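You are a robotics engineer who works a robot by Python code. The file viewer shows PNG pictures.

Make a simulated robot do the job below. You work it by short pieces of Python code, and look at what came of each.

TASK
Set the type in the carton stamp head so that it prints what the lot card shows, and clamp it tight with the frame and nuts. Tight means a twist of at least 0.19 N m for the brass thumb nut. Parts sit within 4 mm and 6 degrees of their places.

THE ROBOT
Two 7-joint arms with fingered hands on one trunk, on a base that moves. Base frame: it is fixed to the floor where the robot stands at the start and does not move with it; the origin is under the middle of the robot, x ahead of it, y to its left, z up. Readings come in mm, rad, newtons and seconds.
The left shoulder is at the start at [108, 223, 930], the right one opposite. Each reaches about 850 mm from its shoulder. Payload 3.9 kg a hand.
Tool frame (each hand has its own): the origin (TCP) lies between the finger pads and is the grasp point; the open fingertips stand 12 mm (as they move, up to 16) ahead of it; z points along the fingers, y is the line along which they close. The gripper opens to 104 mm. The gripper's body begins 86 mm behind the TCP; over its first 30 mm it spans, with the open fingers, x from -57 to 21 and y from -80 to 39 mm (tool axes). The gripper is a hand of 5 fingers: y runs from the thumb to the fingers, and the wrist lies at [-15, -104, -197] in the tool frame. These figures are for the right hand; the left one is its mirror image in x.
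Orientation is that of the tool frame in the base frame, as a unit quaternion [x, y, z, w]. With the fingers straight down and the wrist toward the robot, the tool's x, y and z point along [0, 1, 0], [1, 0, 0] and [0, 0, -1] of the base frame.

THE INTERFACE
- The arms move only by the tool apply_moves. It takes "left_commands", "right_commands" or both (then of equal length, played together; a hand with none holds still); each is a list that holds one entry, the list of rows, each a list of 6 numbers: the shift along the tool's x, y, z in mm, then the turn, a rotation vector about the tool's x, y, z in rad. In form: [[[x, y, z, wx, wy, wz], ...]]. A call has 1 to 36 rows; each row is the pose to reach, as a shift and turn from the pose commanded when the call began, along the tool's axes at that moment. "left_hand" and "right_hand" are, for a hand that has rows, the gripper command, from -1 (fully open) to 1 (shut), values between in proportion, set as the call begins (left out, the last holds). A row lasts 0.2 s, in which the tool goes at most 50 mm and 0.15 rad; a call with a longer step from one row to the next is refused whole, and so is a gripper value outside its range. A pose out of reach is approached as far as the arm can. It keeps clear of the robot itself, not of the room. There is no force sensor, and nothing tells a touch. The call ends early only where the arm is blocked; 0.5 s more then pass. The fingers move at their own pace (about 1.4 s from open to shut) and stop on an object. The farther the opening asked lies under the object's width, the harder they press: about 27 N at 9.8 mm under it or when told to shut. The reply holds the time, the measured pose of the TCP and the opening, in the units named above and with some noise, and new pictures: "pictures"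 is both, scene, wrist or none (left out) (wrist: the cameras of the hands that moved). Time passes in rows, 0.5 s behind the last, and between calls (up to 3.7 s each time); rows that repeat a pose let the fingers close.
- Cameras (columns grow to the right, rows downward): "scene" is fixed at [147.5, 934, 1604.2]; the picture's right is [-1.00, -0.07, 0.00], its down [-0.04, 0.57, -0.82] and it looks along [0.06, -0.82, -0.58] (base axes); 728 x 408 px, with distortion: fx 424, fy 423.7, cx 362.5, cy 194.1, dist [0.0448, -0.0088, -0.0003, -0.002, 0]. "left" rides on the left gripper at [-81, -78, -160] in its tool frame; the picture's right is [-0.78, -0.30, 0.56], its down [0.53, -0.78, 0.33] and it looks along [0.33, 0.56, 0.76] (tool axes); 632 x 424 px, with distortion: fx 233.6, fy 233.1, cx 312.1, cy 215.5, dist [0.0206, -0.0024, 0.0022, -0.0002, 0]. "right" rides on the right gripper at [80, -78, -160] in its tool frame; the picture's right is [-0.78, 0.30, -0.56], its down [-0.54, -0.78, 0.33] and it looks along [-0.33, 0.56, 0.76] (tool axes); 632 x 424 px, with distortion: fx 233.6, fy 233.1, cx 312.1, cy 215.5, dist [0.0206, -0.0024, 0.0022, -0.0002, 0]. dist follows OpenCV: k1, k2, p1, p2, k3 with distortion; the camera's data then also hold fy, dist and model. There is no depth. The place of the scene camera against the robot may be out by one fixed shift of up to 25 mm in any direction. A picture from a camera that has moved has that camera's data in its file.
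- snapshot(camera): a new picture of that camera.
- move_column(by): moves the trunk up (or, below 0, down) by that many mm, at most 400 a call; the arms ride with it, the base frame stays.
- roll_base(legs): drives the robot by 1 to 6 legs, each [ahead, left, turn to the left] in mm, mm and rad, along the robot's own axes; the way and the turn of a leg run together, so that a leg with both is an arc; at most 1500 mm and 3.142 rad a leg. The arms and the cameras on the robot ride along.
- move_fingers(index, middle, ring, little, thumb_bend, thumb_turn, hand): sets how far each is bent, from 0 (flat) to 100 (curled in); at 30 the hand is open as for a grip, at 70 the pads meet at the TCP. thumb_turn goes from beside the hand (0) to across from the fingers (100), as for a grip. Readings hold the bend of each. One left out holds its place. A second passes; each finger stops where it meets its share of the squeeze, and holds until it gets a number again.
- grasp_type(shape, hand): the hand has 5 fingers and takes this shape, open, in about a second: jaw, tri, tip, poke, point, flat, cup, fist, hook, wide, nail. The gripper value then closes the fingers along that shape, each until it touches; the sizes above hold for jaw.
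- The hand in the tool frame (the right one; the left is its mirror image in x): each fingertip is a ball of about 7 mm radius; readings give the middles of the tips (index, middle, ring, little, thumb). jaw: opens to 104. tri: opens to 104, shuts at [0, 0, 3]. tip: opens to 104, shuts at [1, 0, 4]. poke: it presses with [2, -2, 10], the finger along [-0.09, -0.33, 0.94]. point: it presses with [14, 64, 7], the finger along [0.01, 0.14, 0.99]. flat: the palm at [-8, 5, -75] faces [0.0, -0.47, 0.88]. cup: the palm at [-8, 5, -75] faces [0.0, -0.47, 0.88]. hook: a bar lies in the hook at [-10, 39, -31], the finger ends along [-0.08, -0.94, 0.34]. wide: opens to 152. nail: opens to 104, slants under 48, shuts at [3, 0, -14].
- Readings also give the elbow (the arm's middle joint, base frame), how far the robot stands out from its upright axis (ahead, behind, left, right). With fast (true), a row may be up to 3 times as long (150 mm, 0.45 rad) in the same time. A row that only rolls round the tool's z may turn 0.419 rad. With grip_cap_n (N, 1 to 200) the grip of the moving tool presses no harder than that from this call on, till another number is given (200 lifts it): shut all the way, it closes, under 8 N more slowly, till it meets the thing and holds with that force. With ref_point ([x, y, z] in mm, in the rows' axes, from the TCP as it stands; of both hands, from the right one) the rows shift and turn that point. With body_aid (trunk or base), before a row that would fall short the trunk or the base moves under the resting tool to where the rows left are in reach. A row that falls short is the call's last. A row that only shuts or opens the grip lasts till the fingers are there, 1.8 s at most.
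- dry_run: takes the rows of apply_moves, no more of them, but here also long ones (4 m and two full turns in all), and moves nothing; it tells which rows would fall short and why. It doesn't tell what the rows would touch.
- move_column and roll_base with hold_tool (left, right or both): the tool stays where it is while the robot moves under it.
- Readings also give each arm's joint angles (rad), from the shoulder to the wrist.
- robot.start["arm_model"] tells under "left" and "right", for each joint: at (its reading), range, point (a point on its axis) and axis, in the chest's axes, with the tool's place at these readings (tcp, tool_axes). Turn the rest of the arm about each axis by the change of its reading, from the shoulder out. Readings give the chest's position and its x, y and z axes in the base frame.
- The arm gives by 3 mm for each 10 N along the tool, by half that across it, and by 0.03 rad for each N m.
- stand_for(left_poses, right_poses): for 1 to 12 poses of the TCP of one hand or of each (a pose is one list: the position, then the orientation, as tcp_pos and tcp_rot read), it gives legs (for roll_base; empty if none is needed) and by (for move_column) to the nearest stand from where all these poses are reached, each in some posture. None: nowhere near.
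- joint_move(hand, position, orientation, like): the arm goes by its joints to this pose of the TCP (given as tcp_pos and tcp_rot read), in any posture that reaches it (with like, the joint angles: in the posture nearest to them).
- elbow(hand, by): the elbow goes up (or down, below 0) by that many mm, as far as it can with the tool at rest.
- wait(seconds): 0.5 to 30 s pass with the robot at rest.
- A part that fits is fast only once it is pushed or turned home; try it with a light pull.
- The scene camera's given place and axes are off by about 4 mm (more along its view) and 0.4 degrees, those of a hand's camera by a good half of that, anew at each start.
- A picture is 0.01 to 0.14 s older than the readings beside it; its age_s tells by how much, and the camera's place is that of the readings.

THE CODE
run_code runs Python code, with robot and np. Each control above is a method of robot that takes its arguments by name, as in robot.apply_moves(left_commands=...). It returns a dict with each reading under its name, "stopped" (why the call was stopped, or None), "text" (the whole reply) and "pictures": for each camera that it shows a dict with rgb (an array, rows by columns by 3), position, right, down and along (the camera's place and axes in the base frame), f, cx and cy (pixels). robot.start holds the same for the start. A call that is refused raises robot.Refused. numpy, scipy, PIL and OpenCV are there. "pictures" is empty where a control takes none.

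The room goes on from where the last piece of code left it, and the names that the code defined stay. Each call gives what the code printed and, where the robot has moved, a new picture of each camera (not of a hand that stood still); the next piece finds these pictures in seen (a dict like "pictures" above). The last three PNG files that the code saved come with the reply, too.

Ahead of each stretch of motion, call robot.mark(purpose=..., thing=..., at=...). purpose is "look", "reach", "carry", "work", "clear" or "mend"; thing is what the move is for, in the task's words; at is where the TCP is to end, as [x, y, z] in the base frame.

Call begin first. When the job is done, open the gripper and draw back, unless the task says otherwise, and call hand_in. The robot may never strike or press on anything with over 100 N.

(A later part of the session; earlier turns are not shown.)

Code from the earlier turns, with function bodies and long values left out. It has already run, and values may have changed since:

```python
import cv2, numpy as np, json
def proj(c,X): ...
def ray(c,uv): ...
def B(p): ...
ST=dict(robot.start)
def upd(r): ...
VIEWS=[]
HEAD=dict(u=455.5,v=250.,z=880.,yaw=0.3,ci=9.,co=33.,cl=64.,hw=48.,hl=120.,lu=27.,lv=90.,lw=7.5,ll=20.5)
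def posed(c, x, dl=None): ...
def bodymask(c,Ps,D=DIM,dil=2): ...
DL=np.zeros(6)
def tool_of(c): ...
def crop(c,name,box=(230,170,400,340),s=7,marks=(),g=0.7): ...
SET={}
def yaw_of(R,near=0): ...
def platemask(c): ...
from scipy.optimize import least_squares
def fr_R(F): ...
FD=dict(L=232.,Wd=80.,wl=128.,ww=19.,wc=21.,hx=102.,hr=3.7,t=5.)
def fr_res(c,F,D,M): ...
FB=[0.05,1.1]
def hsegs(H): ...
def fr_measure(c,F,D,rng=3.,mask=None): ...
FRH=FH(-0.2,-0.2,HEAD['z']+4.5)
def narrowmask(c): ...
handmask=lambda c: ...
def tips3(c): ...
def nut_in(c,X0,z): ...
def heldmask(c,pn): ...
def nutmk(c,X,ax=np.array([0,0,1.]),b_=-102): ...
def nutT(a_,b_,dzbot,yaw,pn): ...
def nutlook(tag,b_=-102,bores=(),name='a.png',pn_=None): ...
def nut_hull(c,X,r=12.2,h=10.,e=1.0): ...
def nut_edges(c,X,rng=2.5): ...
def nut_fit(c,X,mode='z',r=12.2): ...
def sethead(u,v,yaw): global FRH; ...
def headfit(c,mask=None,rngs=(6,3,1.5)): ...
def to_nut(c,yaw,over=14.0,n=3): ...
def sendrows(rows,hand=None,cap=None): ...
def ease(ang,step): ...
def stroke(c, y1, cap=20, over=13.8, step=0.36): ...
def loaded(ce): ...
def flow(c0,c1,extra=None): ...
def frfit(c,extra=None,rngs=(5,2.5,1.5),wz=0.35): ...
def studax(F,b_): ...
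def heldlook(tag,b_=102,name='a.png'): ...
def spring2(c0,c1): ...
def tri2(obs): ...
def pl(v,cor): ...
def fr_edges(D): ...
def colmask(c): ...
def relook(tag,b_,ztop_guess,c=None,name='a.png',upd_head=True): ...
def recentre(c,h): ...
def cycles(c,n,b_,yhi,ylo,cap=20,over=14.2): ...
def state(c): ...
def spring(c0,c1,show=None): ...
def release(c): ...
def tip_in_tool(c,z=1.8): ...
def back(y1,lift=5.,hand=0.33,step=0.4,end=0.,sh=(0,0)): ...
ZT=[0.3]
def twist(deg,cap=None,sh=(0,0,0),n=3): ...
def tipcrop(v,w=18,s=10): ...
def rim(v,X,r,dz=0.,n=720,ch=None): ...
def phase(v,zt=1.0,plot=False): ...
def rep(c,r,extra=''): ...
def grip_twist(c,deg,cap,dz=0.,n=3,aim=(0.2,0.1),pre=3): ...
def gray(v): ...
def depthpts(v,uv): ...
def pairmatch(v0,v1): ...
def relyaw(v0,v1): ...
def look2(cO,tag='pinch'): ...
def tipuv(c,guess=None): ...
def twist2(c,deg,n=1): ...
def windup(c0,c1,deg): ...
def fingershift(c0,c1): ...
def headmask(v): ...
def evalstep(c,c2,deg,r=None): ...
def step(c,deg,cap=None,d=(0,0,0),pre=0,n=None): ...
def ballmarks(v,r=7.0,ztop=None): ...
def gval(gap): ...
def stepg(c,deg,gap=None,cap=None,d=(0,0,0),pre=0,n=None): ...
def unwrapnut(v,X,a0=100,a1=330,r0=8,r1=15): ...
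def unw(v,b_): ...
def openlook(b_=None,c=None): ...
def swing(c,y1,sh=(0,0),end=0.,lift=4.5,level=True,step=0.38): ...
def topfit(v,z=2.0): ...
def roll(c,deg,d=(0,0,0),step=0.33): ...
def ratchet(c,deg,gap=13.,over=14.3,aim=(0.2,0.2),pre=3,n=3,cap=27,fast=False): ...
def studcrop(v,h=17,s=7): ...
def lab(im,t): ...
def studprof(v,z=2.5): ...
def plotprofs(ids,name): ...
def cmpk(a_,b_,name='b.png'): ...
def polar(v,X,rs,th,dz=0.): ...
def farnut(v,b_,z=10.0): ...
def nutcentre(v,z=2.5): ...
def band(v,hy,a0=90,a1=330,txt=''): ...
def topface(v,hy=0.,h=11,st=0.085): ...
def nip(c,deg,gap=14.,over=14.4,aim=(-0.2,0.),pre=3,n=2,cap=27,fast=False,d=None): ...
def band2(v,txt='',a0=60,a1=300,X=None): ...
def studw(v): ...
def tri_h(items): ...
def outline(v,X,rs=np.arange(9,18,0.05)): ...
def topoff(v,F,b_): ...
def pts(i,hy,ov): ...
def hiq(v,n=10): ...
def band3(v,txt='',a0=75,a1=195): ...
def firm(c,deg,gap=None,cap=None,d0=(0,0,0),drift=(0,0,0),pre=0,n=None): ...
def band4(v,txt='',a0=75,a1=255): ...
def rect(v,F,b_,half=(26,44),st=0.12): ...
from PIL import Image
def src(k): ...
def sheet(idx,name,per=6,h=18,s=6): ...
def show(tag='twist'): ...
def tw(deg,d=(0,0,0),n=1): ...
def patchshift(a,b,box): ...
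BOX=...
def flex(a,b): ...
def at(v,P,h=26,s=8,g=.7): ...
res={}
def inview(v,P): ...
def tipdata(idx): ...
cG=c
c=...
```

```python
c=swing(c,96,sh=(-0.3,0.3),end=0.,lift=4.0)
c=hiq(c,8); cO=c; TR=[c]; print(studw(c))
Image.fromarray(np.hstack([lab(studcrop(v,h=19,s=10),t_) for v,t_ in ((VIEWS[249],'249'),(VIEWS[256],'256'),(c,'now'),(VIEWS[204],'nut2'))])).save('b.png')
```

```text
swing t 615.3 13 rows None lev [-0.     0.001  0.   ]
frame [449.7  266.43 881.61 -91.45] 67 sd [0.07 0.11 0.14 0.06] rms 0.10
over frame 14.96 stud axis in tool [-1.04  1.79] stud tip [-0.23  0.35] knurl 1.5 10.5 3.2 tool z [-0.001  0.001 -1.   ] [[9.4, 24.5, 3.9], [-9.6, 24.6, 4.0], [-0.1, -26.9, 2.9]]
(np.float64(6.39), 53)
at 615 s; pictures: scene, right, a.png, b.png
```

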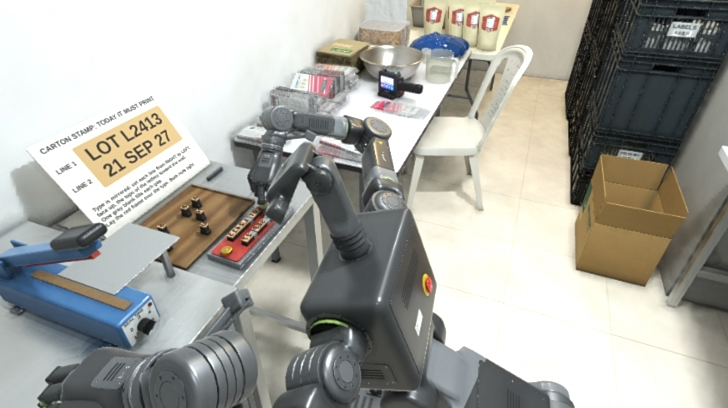

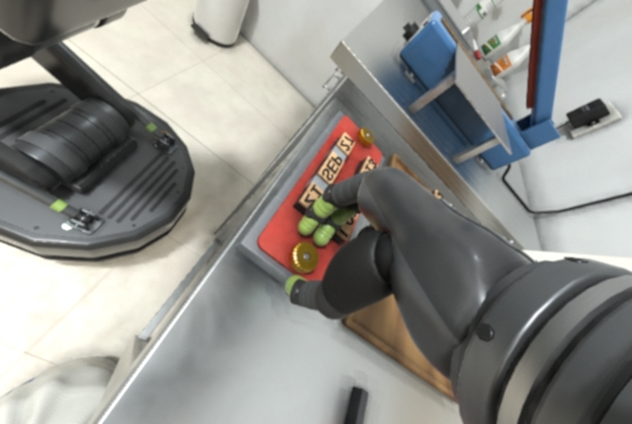

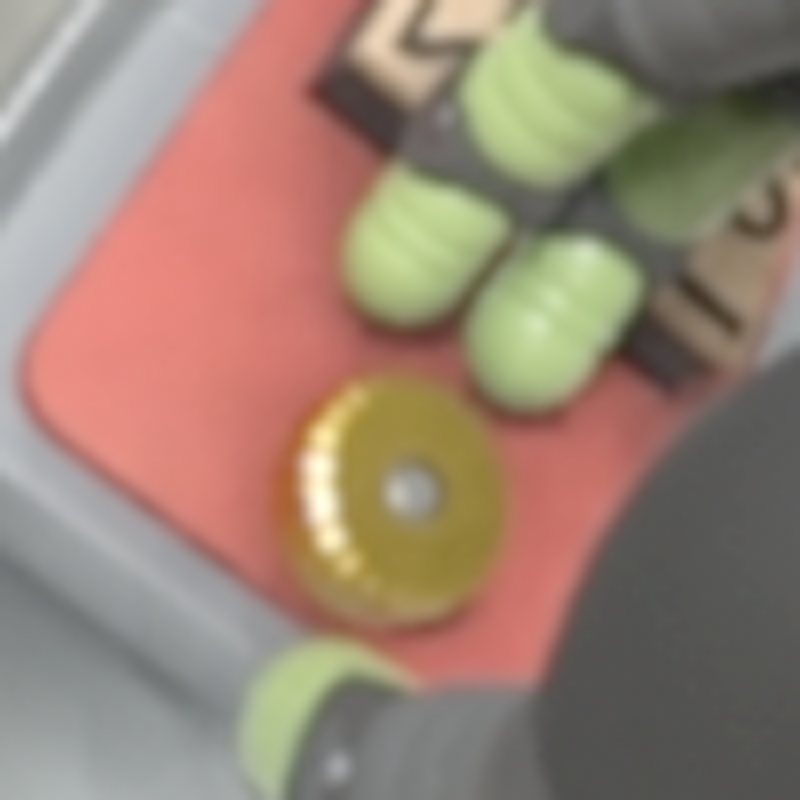

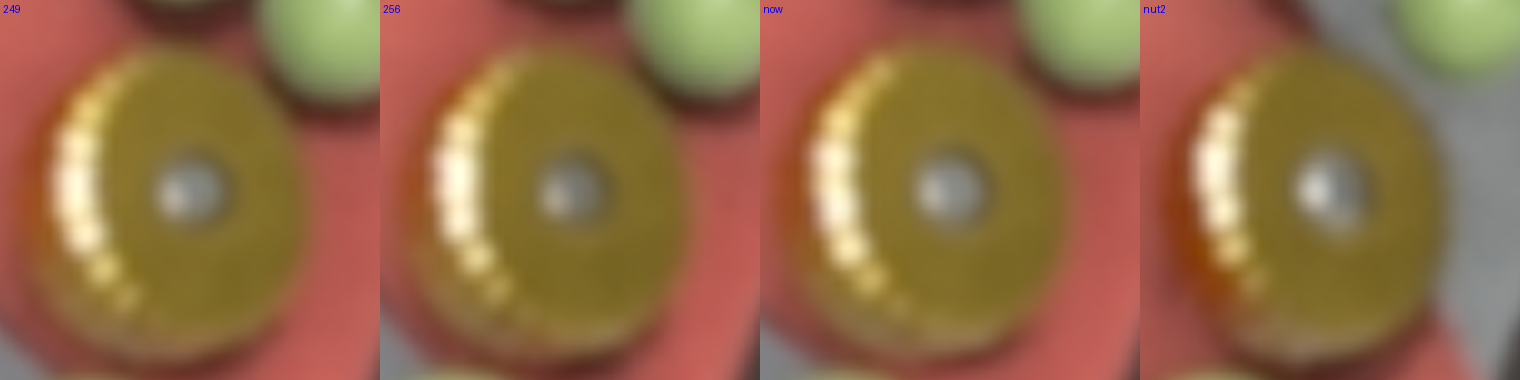

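```python
def regrip(c,aim=(-0.5,-0.3),over=13.8,f=65,t=63.5):
    d=np.r_[c['n_'][:2]-aim,c['over']-over]
    if np.abs(d).max()>0.7: sendrows([np.r_[d,0,0,0]],0.45); ZT[0]-=d[2]
    upd(robot.move_fingers(index=f,middle=f,thumb_bend=t,hand='right'))
    return show('grip')
c=regrip(c); cG=c
for deg,n in ((42,3),(42,3)):
    c=tw(deg,n=n); flex(cG,c)
    if abs(c['n_'][0])>2.5 or c['tips'][4,0]<-4: break
```

```text
t 617.5 cmd 96 B [447.9 165.  897.4] tips [[5.5, 15.0, 4.1], [-11.1, 13.9, 3.9], [0.9, -19.0, 3.0]] span 33.5 gap 18.9 bend [64.0, 65.0, 95.0, 96.0, 62.0, 100.0] nut [ 0.1 -0.6] lag -0.17 (np.float64(6.86), 28) 
t 618.7 cmd 54 B [447.6 164.7 896.9] tips [[6.1, 13.6, 3.9], [-11.1, 13.9, 3.9], [0.6, -17.2, 2.9]] span 30.9 gap 17.0 bend [65.0, 65.0, 95.0, 96.0, 63.0, 100.0] nut [ 0.4 -1.2] lag 0.10 (np.float64(6.18), 37) 
{'index': [-1.64, -0.69], 'index2': [-1.76, -1.12], 'middle': [-0.97, -0.57], 'thumb': [-0.24, 0.89]}
t 620.2 cmd 12 B [448.  164.2 896.3] tips [[5.8, 13.3, 3.4], [-11.1, 13.9, 3.9], [1.0, -16.5, 3.6]] span 30.1 gap 16.3 bend [65.0, 64.0, 95.0, 96.0, 64.0, 100.0] nut [-0.3  0.4] lag -0.08 (np.float64(4.48), 53) 
{'index': [-1.84, 0.15], 'index2': [-1.02, 0.11], 'middle': [0.97, 0.06], 'thumb': [-0.22, 2.13]}
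at 620 s; pictures: scene, right, b.png, a.png
```

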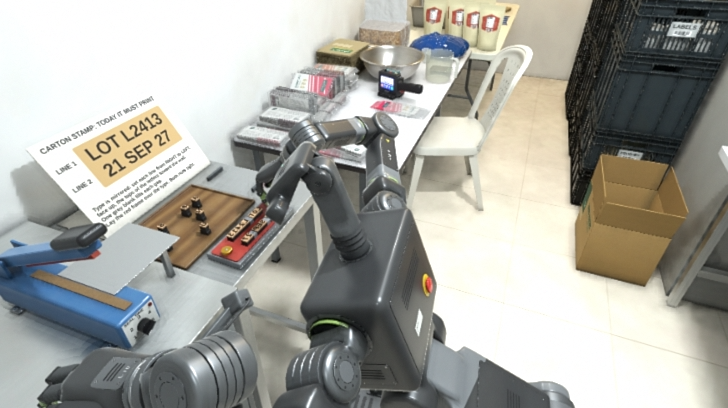

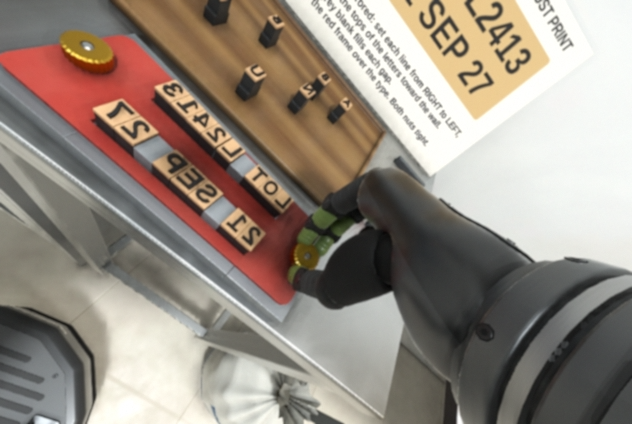

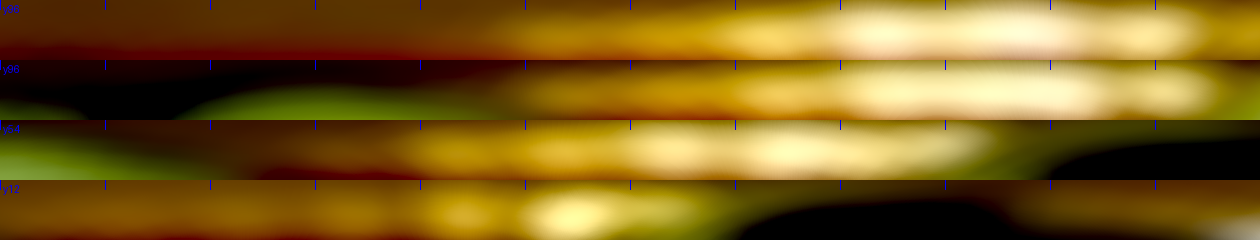

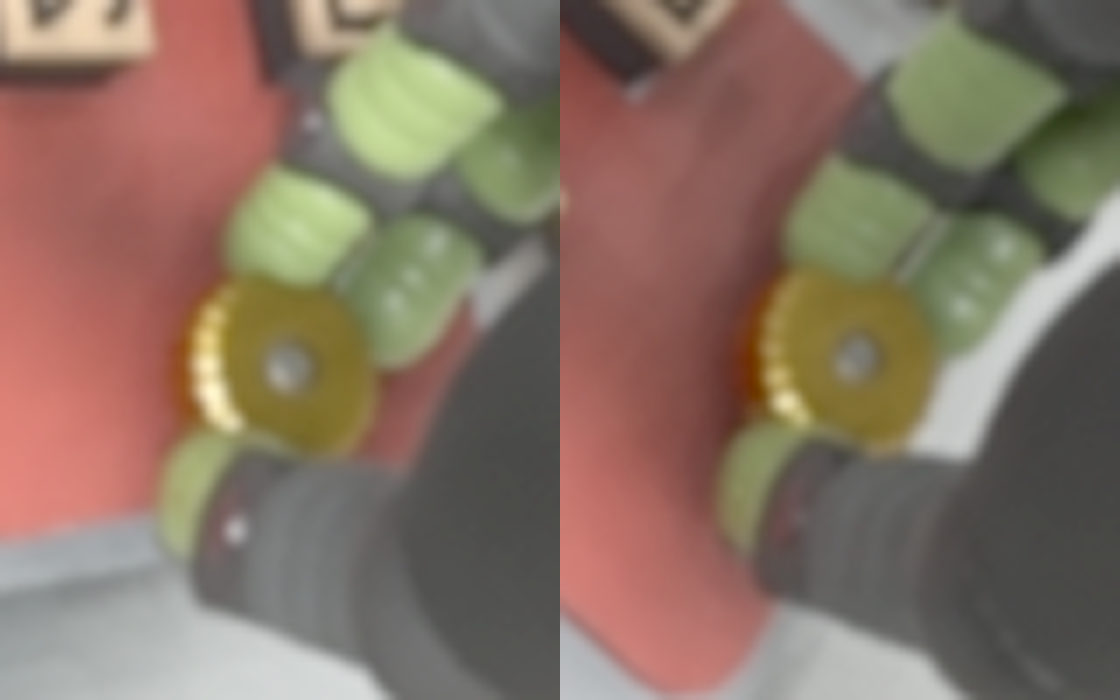

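```python
cG2=c
for k in range(2):
    cp=c; c=tw(8); flex(cG2,c)
```

```text
t 621.1 cmd 4 B [448.5 164.3 896.2] tips [[5.4, 13.9, 3.7], [-9.4, 14.1, 4.5], [0.9, -18.7, 3.2]] span 32.7 gap 16.9 bend [65.0, 65.0, 95.0, 96.0, 62.0, 100.0] nut [-0.5  0.1] lag 0.19 (np.float64(4.62), 43) 
{'index': [0.09, -0.8], 'index2': [-0.31, -0.86], 'middle': [0.7, -0.28], 'thumb': [-0.88, -2.2]}
t 621.9 cmd -4 B [448.3 164.8 896.7] tips [[5.9, 12.9, 4.9], [-10.9, 14.2, 4.5], [0.2, -16.9, 4.0]] span 30.4 gap 16.2 bend [64.0, 65.0, 95.0, 96.0, 65.0, 100.0] nut [-0.3  0.1] lag 0.24 (np.float64(4.14), 65) 
{'index': [0.77, -2.22], 'index2': [0.56, -2.81], 'middle': [-0.03, -0.39], 'thumb': [-0.59, -0.26]}
at 622 s; pictures: scene, right, b.png, a.png
```

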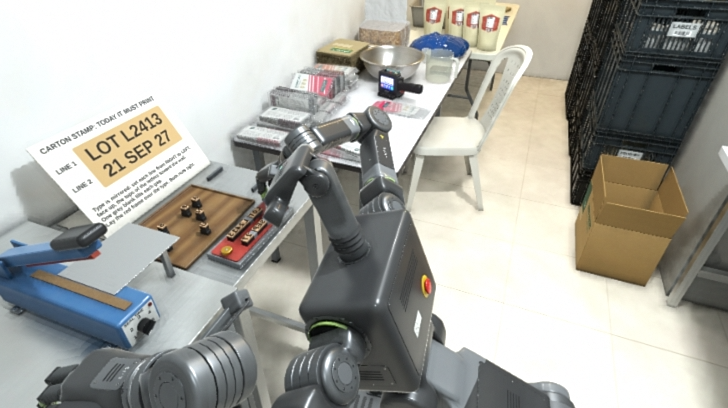

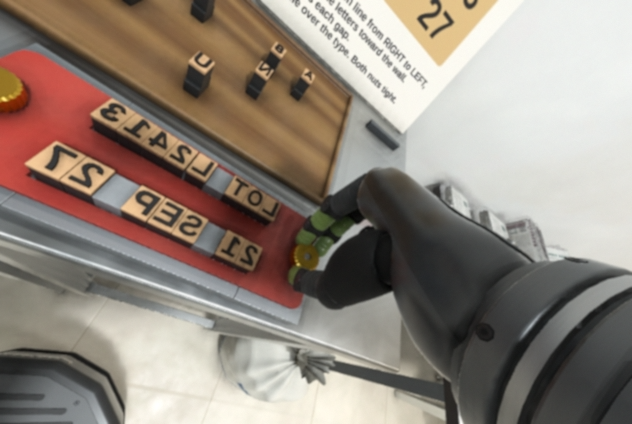

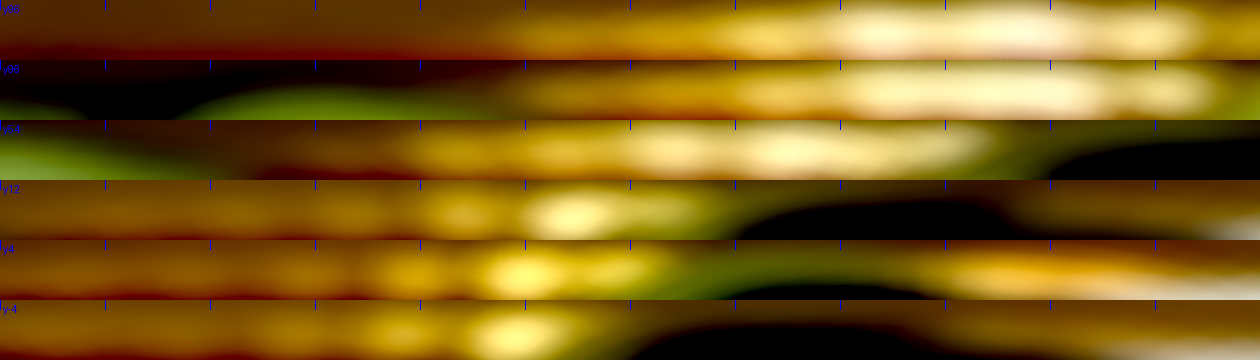

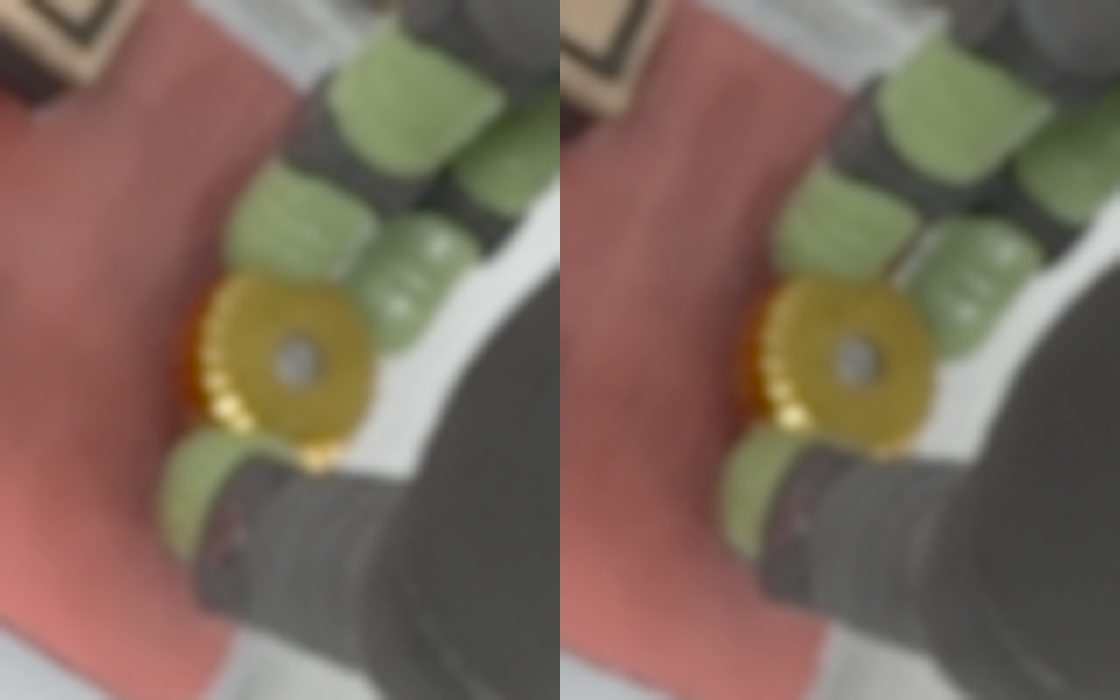

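```python
cG2=c
for k in range(3):
    upd(robot.wait(seconds=0.5)); c=show('hold'); flex(cG2,c)
```

```text
t 622.4 cmd -4 B [449.2 164.6 896.1] tips [[6.4, 13.5, 1.9], [-10.3, 13.7, 3.1], [0.2, -16.6, 2.5]] span 30.2 gap 17.1 bend [65.0, 65.0, 95.0, 96.0, 62.0, 100.0] nut [-0.4  0.5] lag 0.08 (np.float64(4.71), 52) 
{'index': [-1.36, 3.24], 'index2': [-1.28, 3.25], 'middle': [0.18, 0.68], 'thumb': [-0.46, -1.52]}
t 622.9 cmd -4 B [449.1 165.  896.5] tips [[5.7, 13.3, 4.7], [-10.3, 13.7, 3.1], [0.0, -18.0, 2.8]] span 31.5 gap 16.6 bend [65.0, 65.0, 95.0, 96.0, 64.0, 100.0] nut [-0.4  0.3] lag 0.08 (np.float64(4.45), 61) 
{'index': [0.13, 0.77], 'index2': [-0.45, 1.03], 'middle': [0.36, 0.83], 'thumb': [-0.13, -0.75]}
t 623.4 cmd -4 B [448.6 165.2 895.9] tips [[5.7, 13.3, 4.7], [-10.7, 14.5, 4.0], [0.0, -17.5, 3.0]] span 31.4 gap 16.0 bend [65.0, 65.0, 95.0, 96.0, 63.0, 100.0] nut [-0.8  0.5] lag 0.24 (np.float64(4.44), 48) 
{'index': [-0.42, 0.65], 'index2': [-0.47, 0.91], 'middle': [-0.55, 1.08], 'thumb': [-0.25, -0.52]}
at 623 s; pictures: scene, b.png, a.png
```

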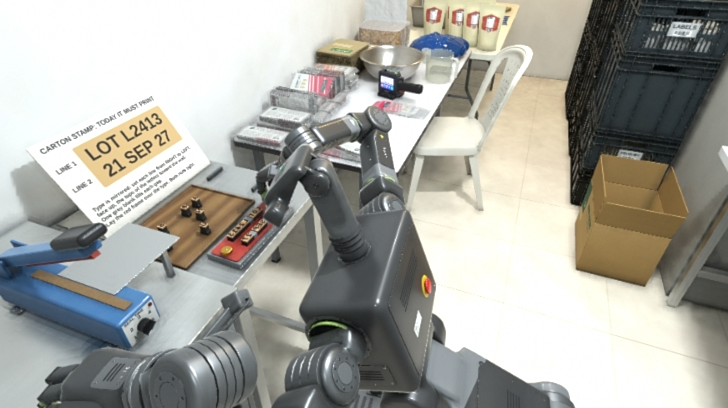

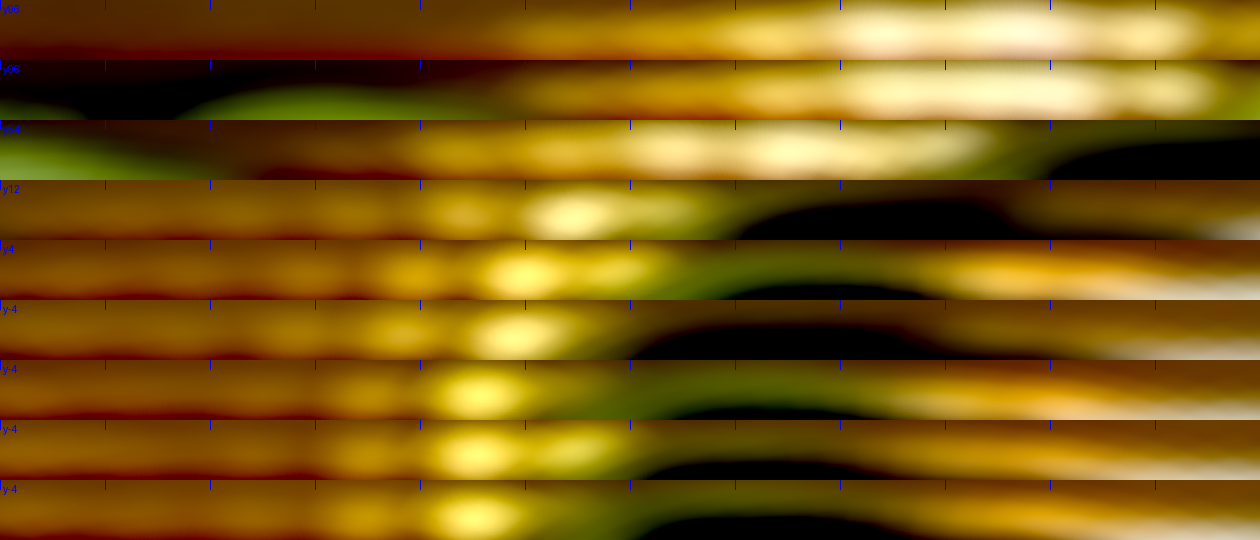

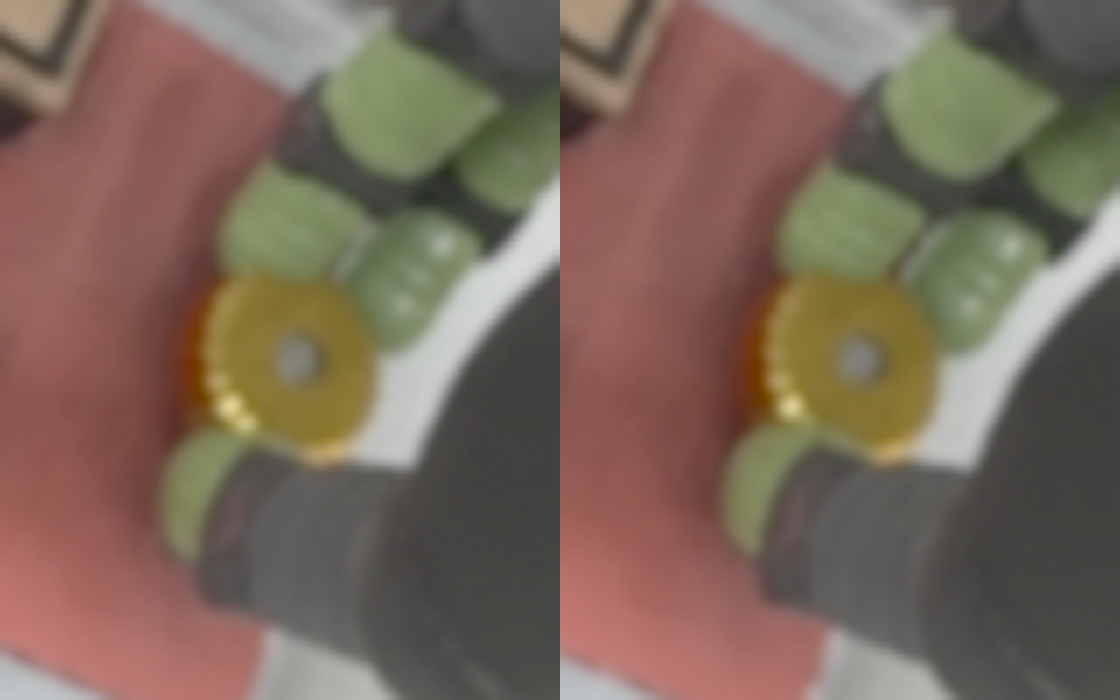

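```python
c=swing(c,60,sh=(0.1,0.4),end=-0.8,lift=3.0)
c=hiq(c,8); cO=c; TR=[c]; print(studw(c),'lag %.2f'%(yaw_of(c['R'],60)-60))
print({k:round(v[0],1) for k,v in res.items() if v[1]>45 and v[2]>25 and v[3]<0.2})
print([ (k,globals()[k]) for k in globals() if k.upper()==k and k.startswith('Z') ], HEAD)
```

```text
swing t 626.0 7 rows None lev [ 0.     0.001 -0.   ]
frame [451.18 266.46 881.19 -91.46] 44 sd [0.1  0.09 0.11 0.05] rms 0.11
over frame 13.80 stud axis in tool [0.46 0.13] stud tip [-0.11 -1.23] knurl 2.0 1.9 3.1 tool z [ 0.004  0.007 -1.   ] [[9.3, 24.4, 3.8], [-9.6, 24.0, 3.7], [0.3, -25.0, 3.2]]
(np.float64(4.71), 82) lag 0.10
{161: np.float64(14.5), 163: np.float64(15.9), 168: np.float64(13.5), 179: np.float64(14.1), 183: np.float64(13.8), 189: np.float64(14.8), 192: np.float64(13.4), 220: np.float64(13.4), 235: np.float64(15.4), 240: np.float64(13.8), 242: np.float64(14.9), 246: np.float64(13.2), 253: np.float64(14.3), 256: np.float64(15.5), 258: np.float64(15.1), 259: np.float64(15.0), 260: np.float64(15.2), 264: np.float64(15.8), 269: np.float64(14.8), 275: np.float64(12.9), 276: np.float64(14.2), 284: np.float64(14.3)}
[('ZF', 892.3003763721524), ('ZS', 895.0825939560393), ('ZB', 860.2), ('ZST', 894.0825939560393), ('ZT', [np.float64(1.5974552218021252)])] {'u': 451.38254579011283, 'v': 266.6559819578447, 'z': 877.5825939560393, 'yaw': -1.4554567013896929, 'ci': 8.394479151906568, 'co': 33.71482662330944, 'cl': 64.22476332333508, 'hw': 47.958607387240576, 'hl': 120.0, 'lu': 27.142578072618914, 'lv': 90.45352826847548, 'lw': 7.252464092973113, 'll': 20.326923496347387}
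at 626 s; pictures: scene, right, a.png
```

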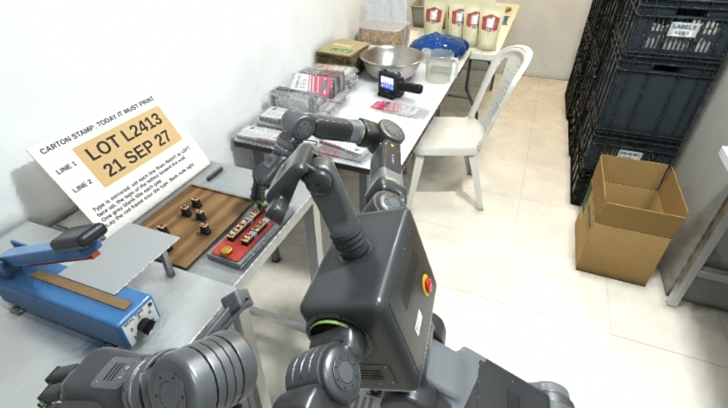

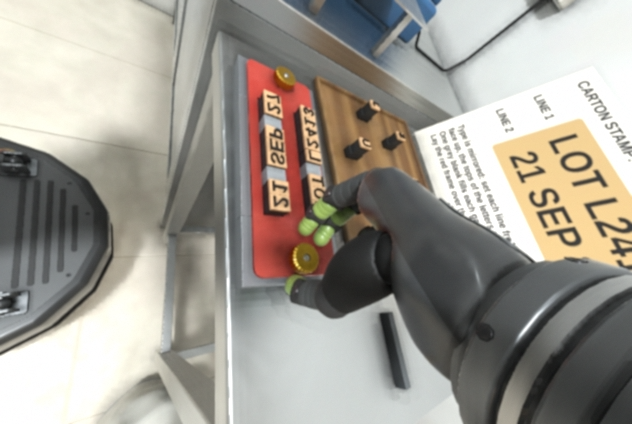

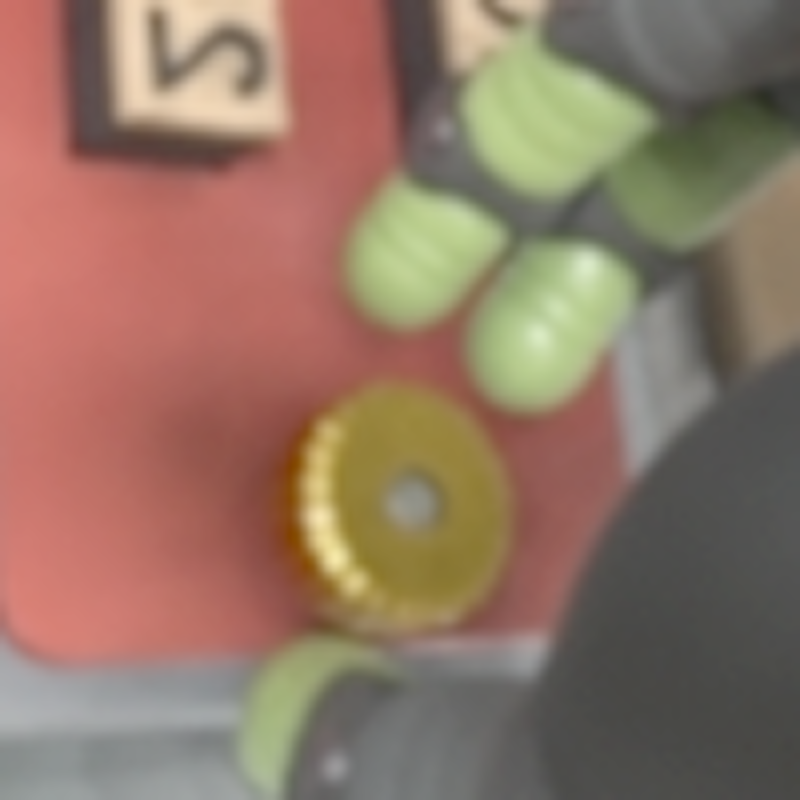

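```python
c=regrip(c,aim=(-0.5,-0.4),over=12.2,f=65.5,t=64); cG=c
for k in range(2):
    cp=c; c=tw(8); flex(cG,c); windup(cp,c,8)
```

```text
t 628.3 cmd 60 B [449.1 162.8 895.2] tips [[7.7, 15.1, 3.8], [-9.0, 15.2, 2.7], [-0.1, -15.3, 3.2]] span 30.4 gap 16.0 bend [64.0, 63.0, 95.0, 96.0, 64.0, 100.0] nut [ 0.7 -0.1] lag -0.05 (np.float64(6.41), 49) 
t 629.1 cmd 52 B [448.4 166.  897.3] tips [[6.0, 12.5, 4.2], [-11.4, 10.5, 4.3], [-1.2, -17.4, 3.3]] span 28.9 gap 14.1 bend [66.0, 68.0, 95.0, 96.0, 65.0, 100.0] nut [ 0.8 -2. ] lag 0.31 (np.float64(6.99), 35) 
{'index': [-2.28, -2.14], 'index2': [-2.6, -2.2], 'middle': [2.96, 2.47], 'thumb': [-0.39, -1.65]}
      wind-up +0.59 deg (0.62 / 0.58)
t 629.8 cmd 44 B [449.4 163.1 895.5] tips [[3.1, 18.9, 4.7], [-13.2, 12.7, 2.8], [0.3, -15.1, 1.1]] span 30.9 gap 19.4 bend [61.0, 66.0, 95.0, 96.0, 61.0, 100.0] nut [ 2.4 -1. ] lag 0.40 (np.float64(8.04), 4) 
{'index': [-1.6, 0.49], 'index2': [-2.54, -0.11], 'middle': [-4.22, -9.73], 'thumb': [2.92, -0.54]}
      wind-up -0.14 deg (-0.16 / -0.11)
at 630 s; pictures: scene, right, b.png, a.png
```

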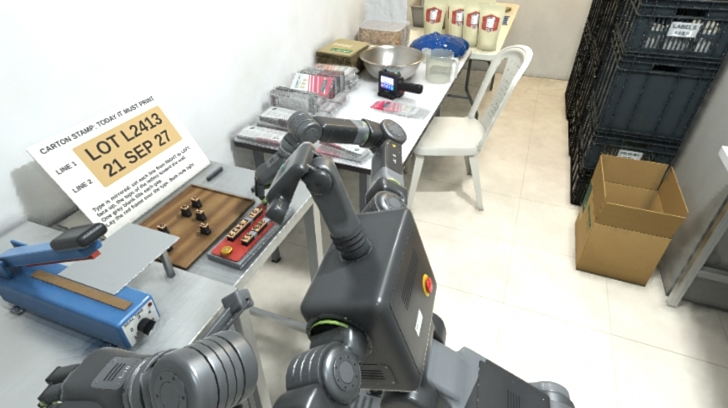

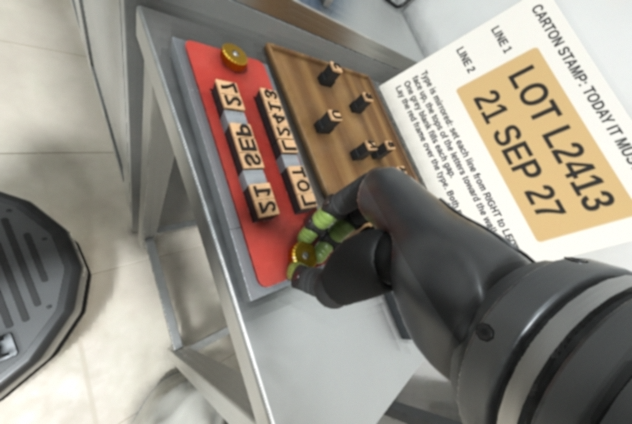

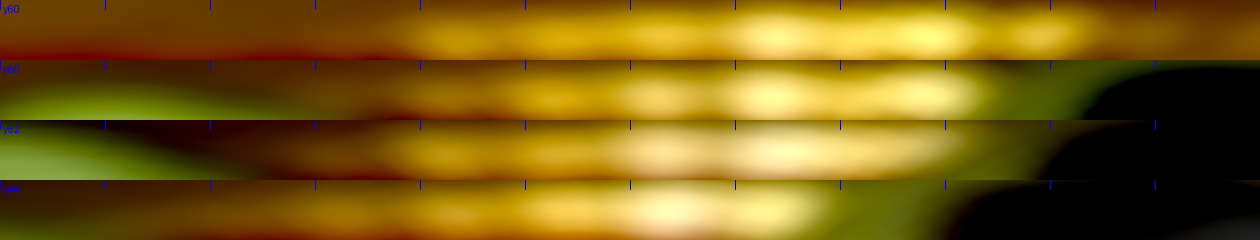

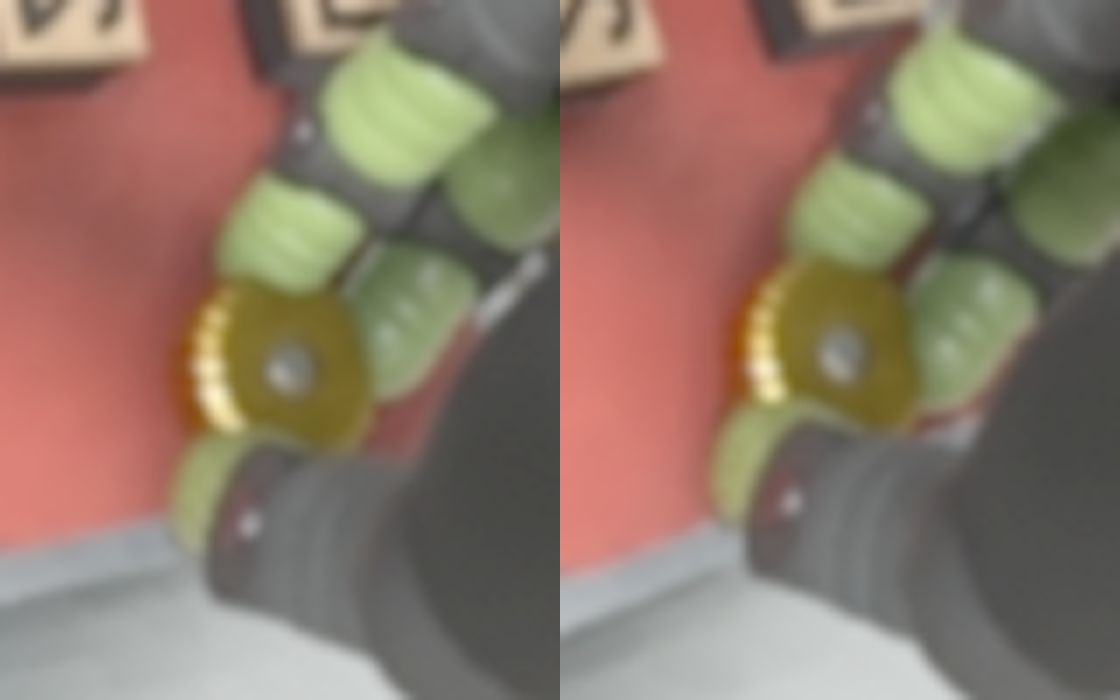

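```python
ims=[]
for i in [192,193,194,198,199,200,204,205,208,209,210,211,212,213,214,215,216,217,225,226,227]:
    v=dict(VIEWS[i])
    if 'tp' not in v: v.update(posed(v,np.zeros(6),DL)); v['tp'],v['tR']=tool_of(v)
    try: ims.append(band4(v,'%d y%.0f'%(i,yaw_of(v['R'],20)),a0=75,a1=255)[5:50])
    except Exception as e: print(i,e)
    ims[-1]=lab(ims[-1].copy(),'%d y%.0f'%(i,yaw_of(v['R'],20)))
Image.fromarray(np.vstack(ims)).save('b.png')
```

```text
at 630 s; pictures: b.png
```

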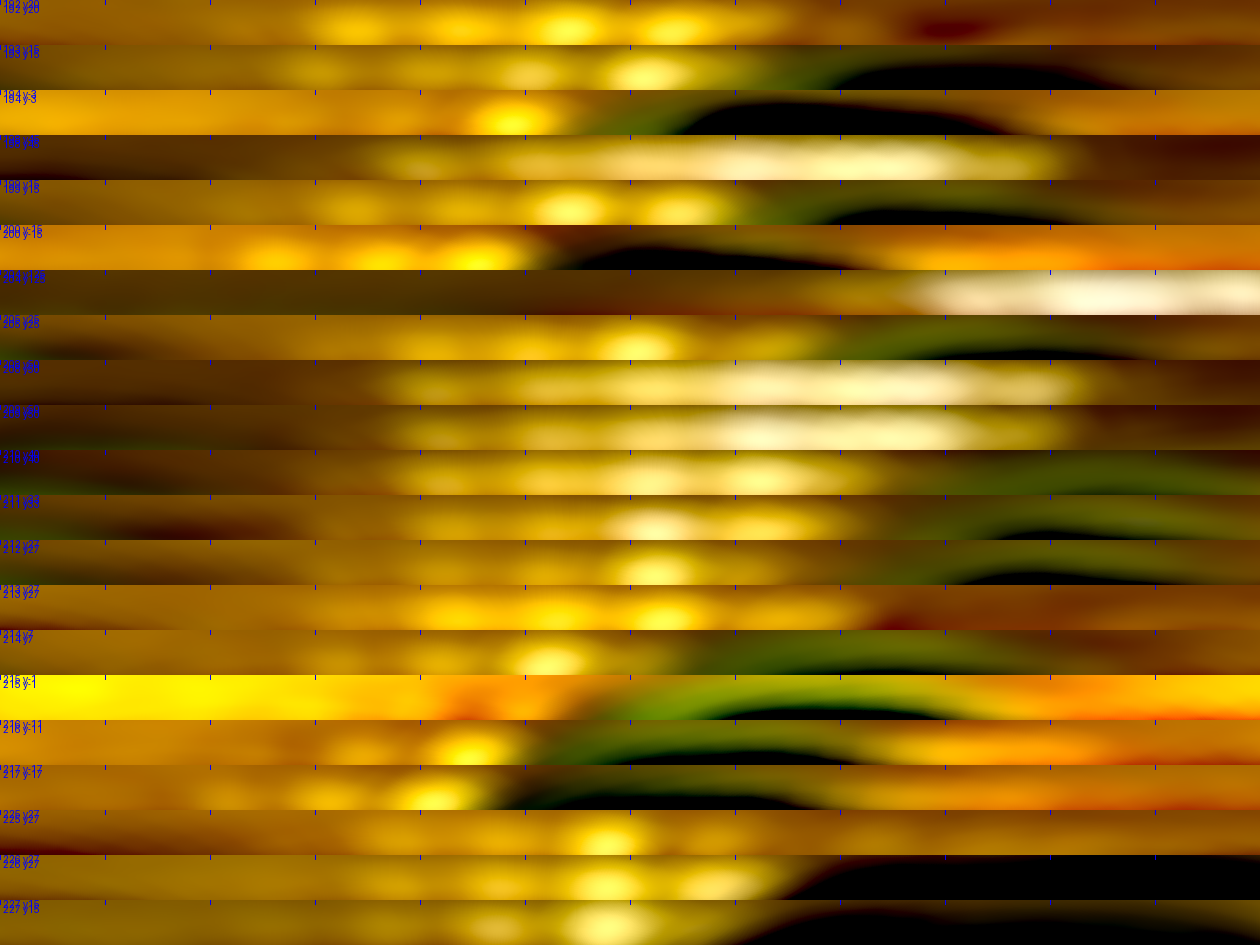

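```python
FR0=FRH.copy()
def fitF(i,F0):
    v=VIEWS[i]; w=dict(v)
    if 'tp' not in w: w.update(posed(w,np.zeros(6),DL)); w['tp'],w['tR']=tool_of(w)
    F=np.array(F0,float); D=dict(FD); D['t']=FB[1]; mask=narrowmask(w)|colmask(w)|platemask(w)
    sethead(F[0]+.2,F[1]+.2,F[3]+90); mask|=bodymask(w,list(SET.values()),dil=1)
    for rg in (3,2,1.2):
        M=fr_measure(w,F,FD,rg,mask)
        s=least_squares(lambda x:np.r_[fr_res(w,np.r_[x,0,0],D,M)+FB[0],(x[2]-882.3)*.05],F[:4],loss='soft_l1',f_scale=.3); F=np.r_[s.x,0,0]
    sd=np.sqrt(np.diag(np.linalg.pinv(s.jac.T@s.jac)))*0.3
    return w,F,len(M),np.sqrt(np.mean(s.fun**2)),sd
def rayF(w,F,uv):
    o,R=fr_R(F); d=np.array(ray(w,np.atleast_2d(uv))).ravel(); d=d/np.linalg.norm(d); return R.T@(w['position']-o),R.T@d
H0=dict(HEAD)
R1=[];R2=[]
for i,v in enumerate(VIEWS):
    if i<235 or 'F' not in v or v['tag'] not in('open','released','recentred','at nut R','hover nut R'): continue
    w,F,n,rms,sd=fitF(i,v['F'])
    if n<28 or rms>0.15 or sd[2]>0.35: continue
    o,R=fr_R(F)
    g=proj(w,(o+R@[102,0,12])[None])[0]; uv=tipuv(w,tuple(g)); p,d=rayF(w,F,uv); R1.append((i,yaw_of(w['R'],20),p,d))
    g=proj(w,(o+R@[-102,0,12])[None])[0]
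    if 12<g[0]<620 and 12<g[1]<410 and yaw_of(w['R'],20)<75:
        uv2=tipuv(w,tuple(g)); p,d=rayF(w,F,uv2); R2.append((i,yaw_of(w['R'],20),p,d))
sethead(H0['u'],H0['v'],H0['yaw'])
def tri(Rs):
    A=sum(np.eye(3)-np.outer(d,d) for _,_,p,d in Rs); b=sum((np.eye(3)-np.outer(d,d))@p for _,_,p,d in Rs); X=np.linalg.solve(A,b)
    return X,[(i,int(y),((np.eye(3)-np.outer(d,d))@(p-X)).round(1).tolist()) for i,y,p,d in Rs]
for Rs in (R1,R2):
    X,e=tri(Rs); print(X.round(2)); print(e)
    sg=np.sign(X[0])*102
    print('height where the line passes the nominal axis',[(i,int(y),round(float((p+d*(((np.r_[sg,0]-p[:2])@d[:2])/(d[:2]@d[:2])))[2]),1)) for i,y,p,d in Rs])
```

```text
[103.03  -0.2   12.34]
[(235, 109, [-0.5, 0.2, 0.4]), (240, 50, [-0.8, 0.3, 0.3]), (253, 70, [0.3, 0.2, 0.1]), (256, 105, [0.3, 0.1, -0.2]), (258, 105, [0.1, -0.3, -0.1]), (264, 0, [0.1, -0.1, -0.0]), (276, 30, [-0.0, -0.3, -0.2]), (285, 36, [0.1, -0.1, -0.0]), (289, 36, [-0.1, 0.1, 0.1]), (298, 95, [0.3, -0.2, -0.2]), (307, 60, [0.3, 0.1, 0.0])]
height where the line passes the nominal axis [(235, 109, 12.0), (240, 50, 12.7), (253, 70, 11.6), (256, 105, 10.4), (258, 105, 10.4), (264, 0, 12.9), (276, 30, 11.8), (285, 36, 12.1), (289, 36, 12.4), (298, 95, 10.3), (307, 60, 11.7)]
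[-98.27  -1.33  14.76]
[(240, 50, [0.3, 0.3, -0.2]), (253, 70, [-0.9, 1.0, 2.1]), (264, 0, [-0.5, -0.2, 0.3]), (276, 30, [0.1, -0.4, -0.4]), (285, 36, [0.2, -0.3, -0.4]), (289, 36, [0.2, -0.4, -0.5]), (307, 60, [0.6, -0.0, -0.9])]
height where the line passes the nominal axis [(240, 50, 12.0), (253, 70, 15.3), (264, 0, 11.4), (276, 30, 11.2), (285, 36, 11.3), (289, 36, 11.1), (307, 60, 11.1)]
at 630 s; pictures: none, as the robot has not moved
```

```python
ims=[]
for i in (264,276):
    w,F,n,rms,sd=fitF(i,VIEWS[i]['F']); o,R=fr_R(F)
    if i==276: w['rgb']=VIEWS[276]['rgb']
    g=proj(w,(o+R@[-101,0,12])[None])[0]; uv=tipuv(w,tuple(g)); p,d=rayF(w,F,uv); print(i,uv,d.round(2))
    X=p+d*((12.2-p[2])/d[2]); print(X)
    t=np.linspace(0,2*np.pi,60); ring=lambda r,z: proj(w,o+(np.c_[X[0]+r*np.cos(t),X[1]+r*np.sin(t),np.full(60,z)])@R.T)
    x0,y0=int(uv[0])-38,int(uv[1])-30; x0=max(x0,0); y0=max(y0,0)
    box=(x0,y0,x0+76,y0+66)
    a=crop(w,None,box=box,s=10,g=.7); b=crop(w,None,box=box,s=10,g=.7,marks=[ring(12,12.2),ring(3,12.2),ring(12,2.2)[22:60],ring(12,2.2)[:12],ring(12,0)[22:60],ring(12,0)[:12]])
    ims.append(np.hstack([a,b]))
sethead(H0['u'],H0['v'],H0['yaw'])
Image.fromarray(ims[0]).save('a.png'); Image.fromarray(ims[1]).save('b.png')
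```

```text
264 [30.946 53.046] [-0.58  0.39 -0.71]
[-101.005   -0.002   12.2  ]
276 [172.3    42.043] [-0.67  0.42 -0.61]
[-100.568   -0.21    12.2  ]
at 630 s; pictures: a.png, b.png
```

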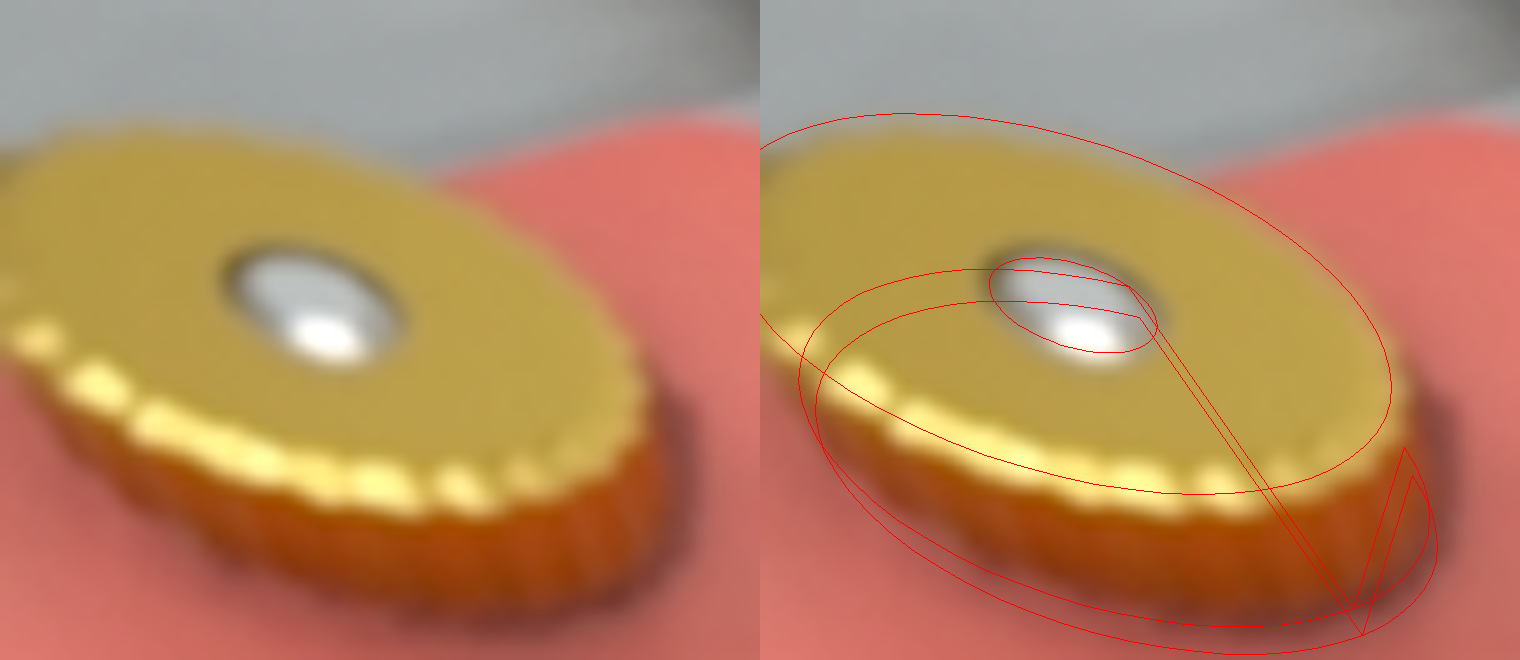

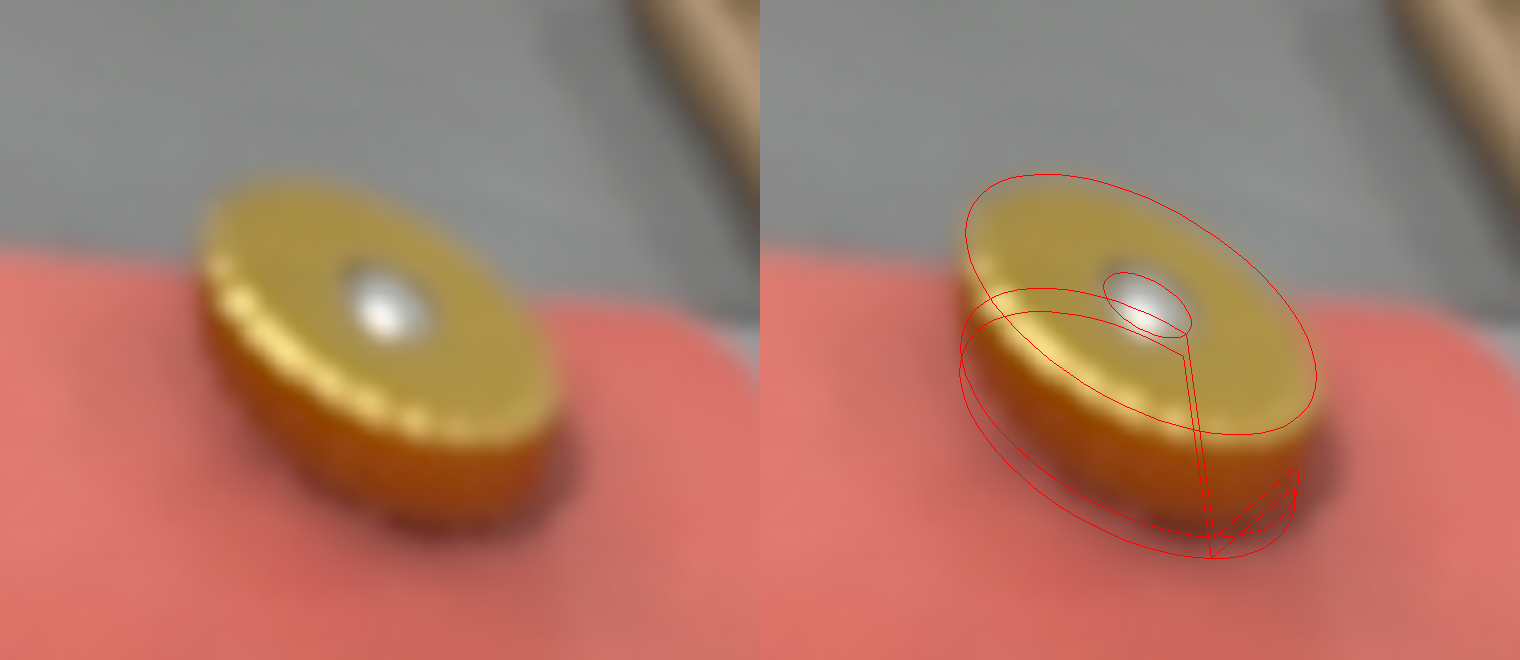

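```python
r=sendrows([np.r_[0,0,-2.8,0,0,0]],0.33); ZT[0]+=2.8
c=openlook(); c=hiq(c,8); cO=c; TR=[TR[0],TR[-1],c]; print(ST['time_s'],studw(c),'lag %.2f'%(yaw_of(c['R'],44)-44),B(c['tcp']))
Image.fromarray(np.hstack([lab(studcrop(v,h=19,s=10),t_) for v,t_ in ((VIEWS[246],'246'),(VIEWS[289],'289'),(c,'now'),(VIEWS[222],'nut2'))])).save('b.png')
Image.fromarray(np.vstack([band4(w,'y%.0f'%yaw_of(w['R'],20)) for w in TR])).save('c.png')
```

```text
frame [450.4  265.92 881.12 -91.47] 39 sd [0.09 0.11 0.11 0.05] rms 0.07
over frame 14.06 stud axis in tool [-0.29  1.84] stud tip [-0.65  0.48] knurl 8.2 8.9 3.5 tool z [ 0.003  0.001 -1.   ] [[5.5, 17.0, 4.9], [-11.8, 12.1, 3.8], [3.1, -18.7, 2.9]]
630.9 (np.float64(5.09), 66) lag 0.24 [446.984 164.37  896.6  ]
at 631 s; pictures: scene, right, a.png, b.png, c.png
```

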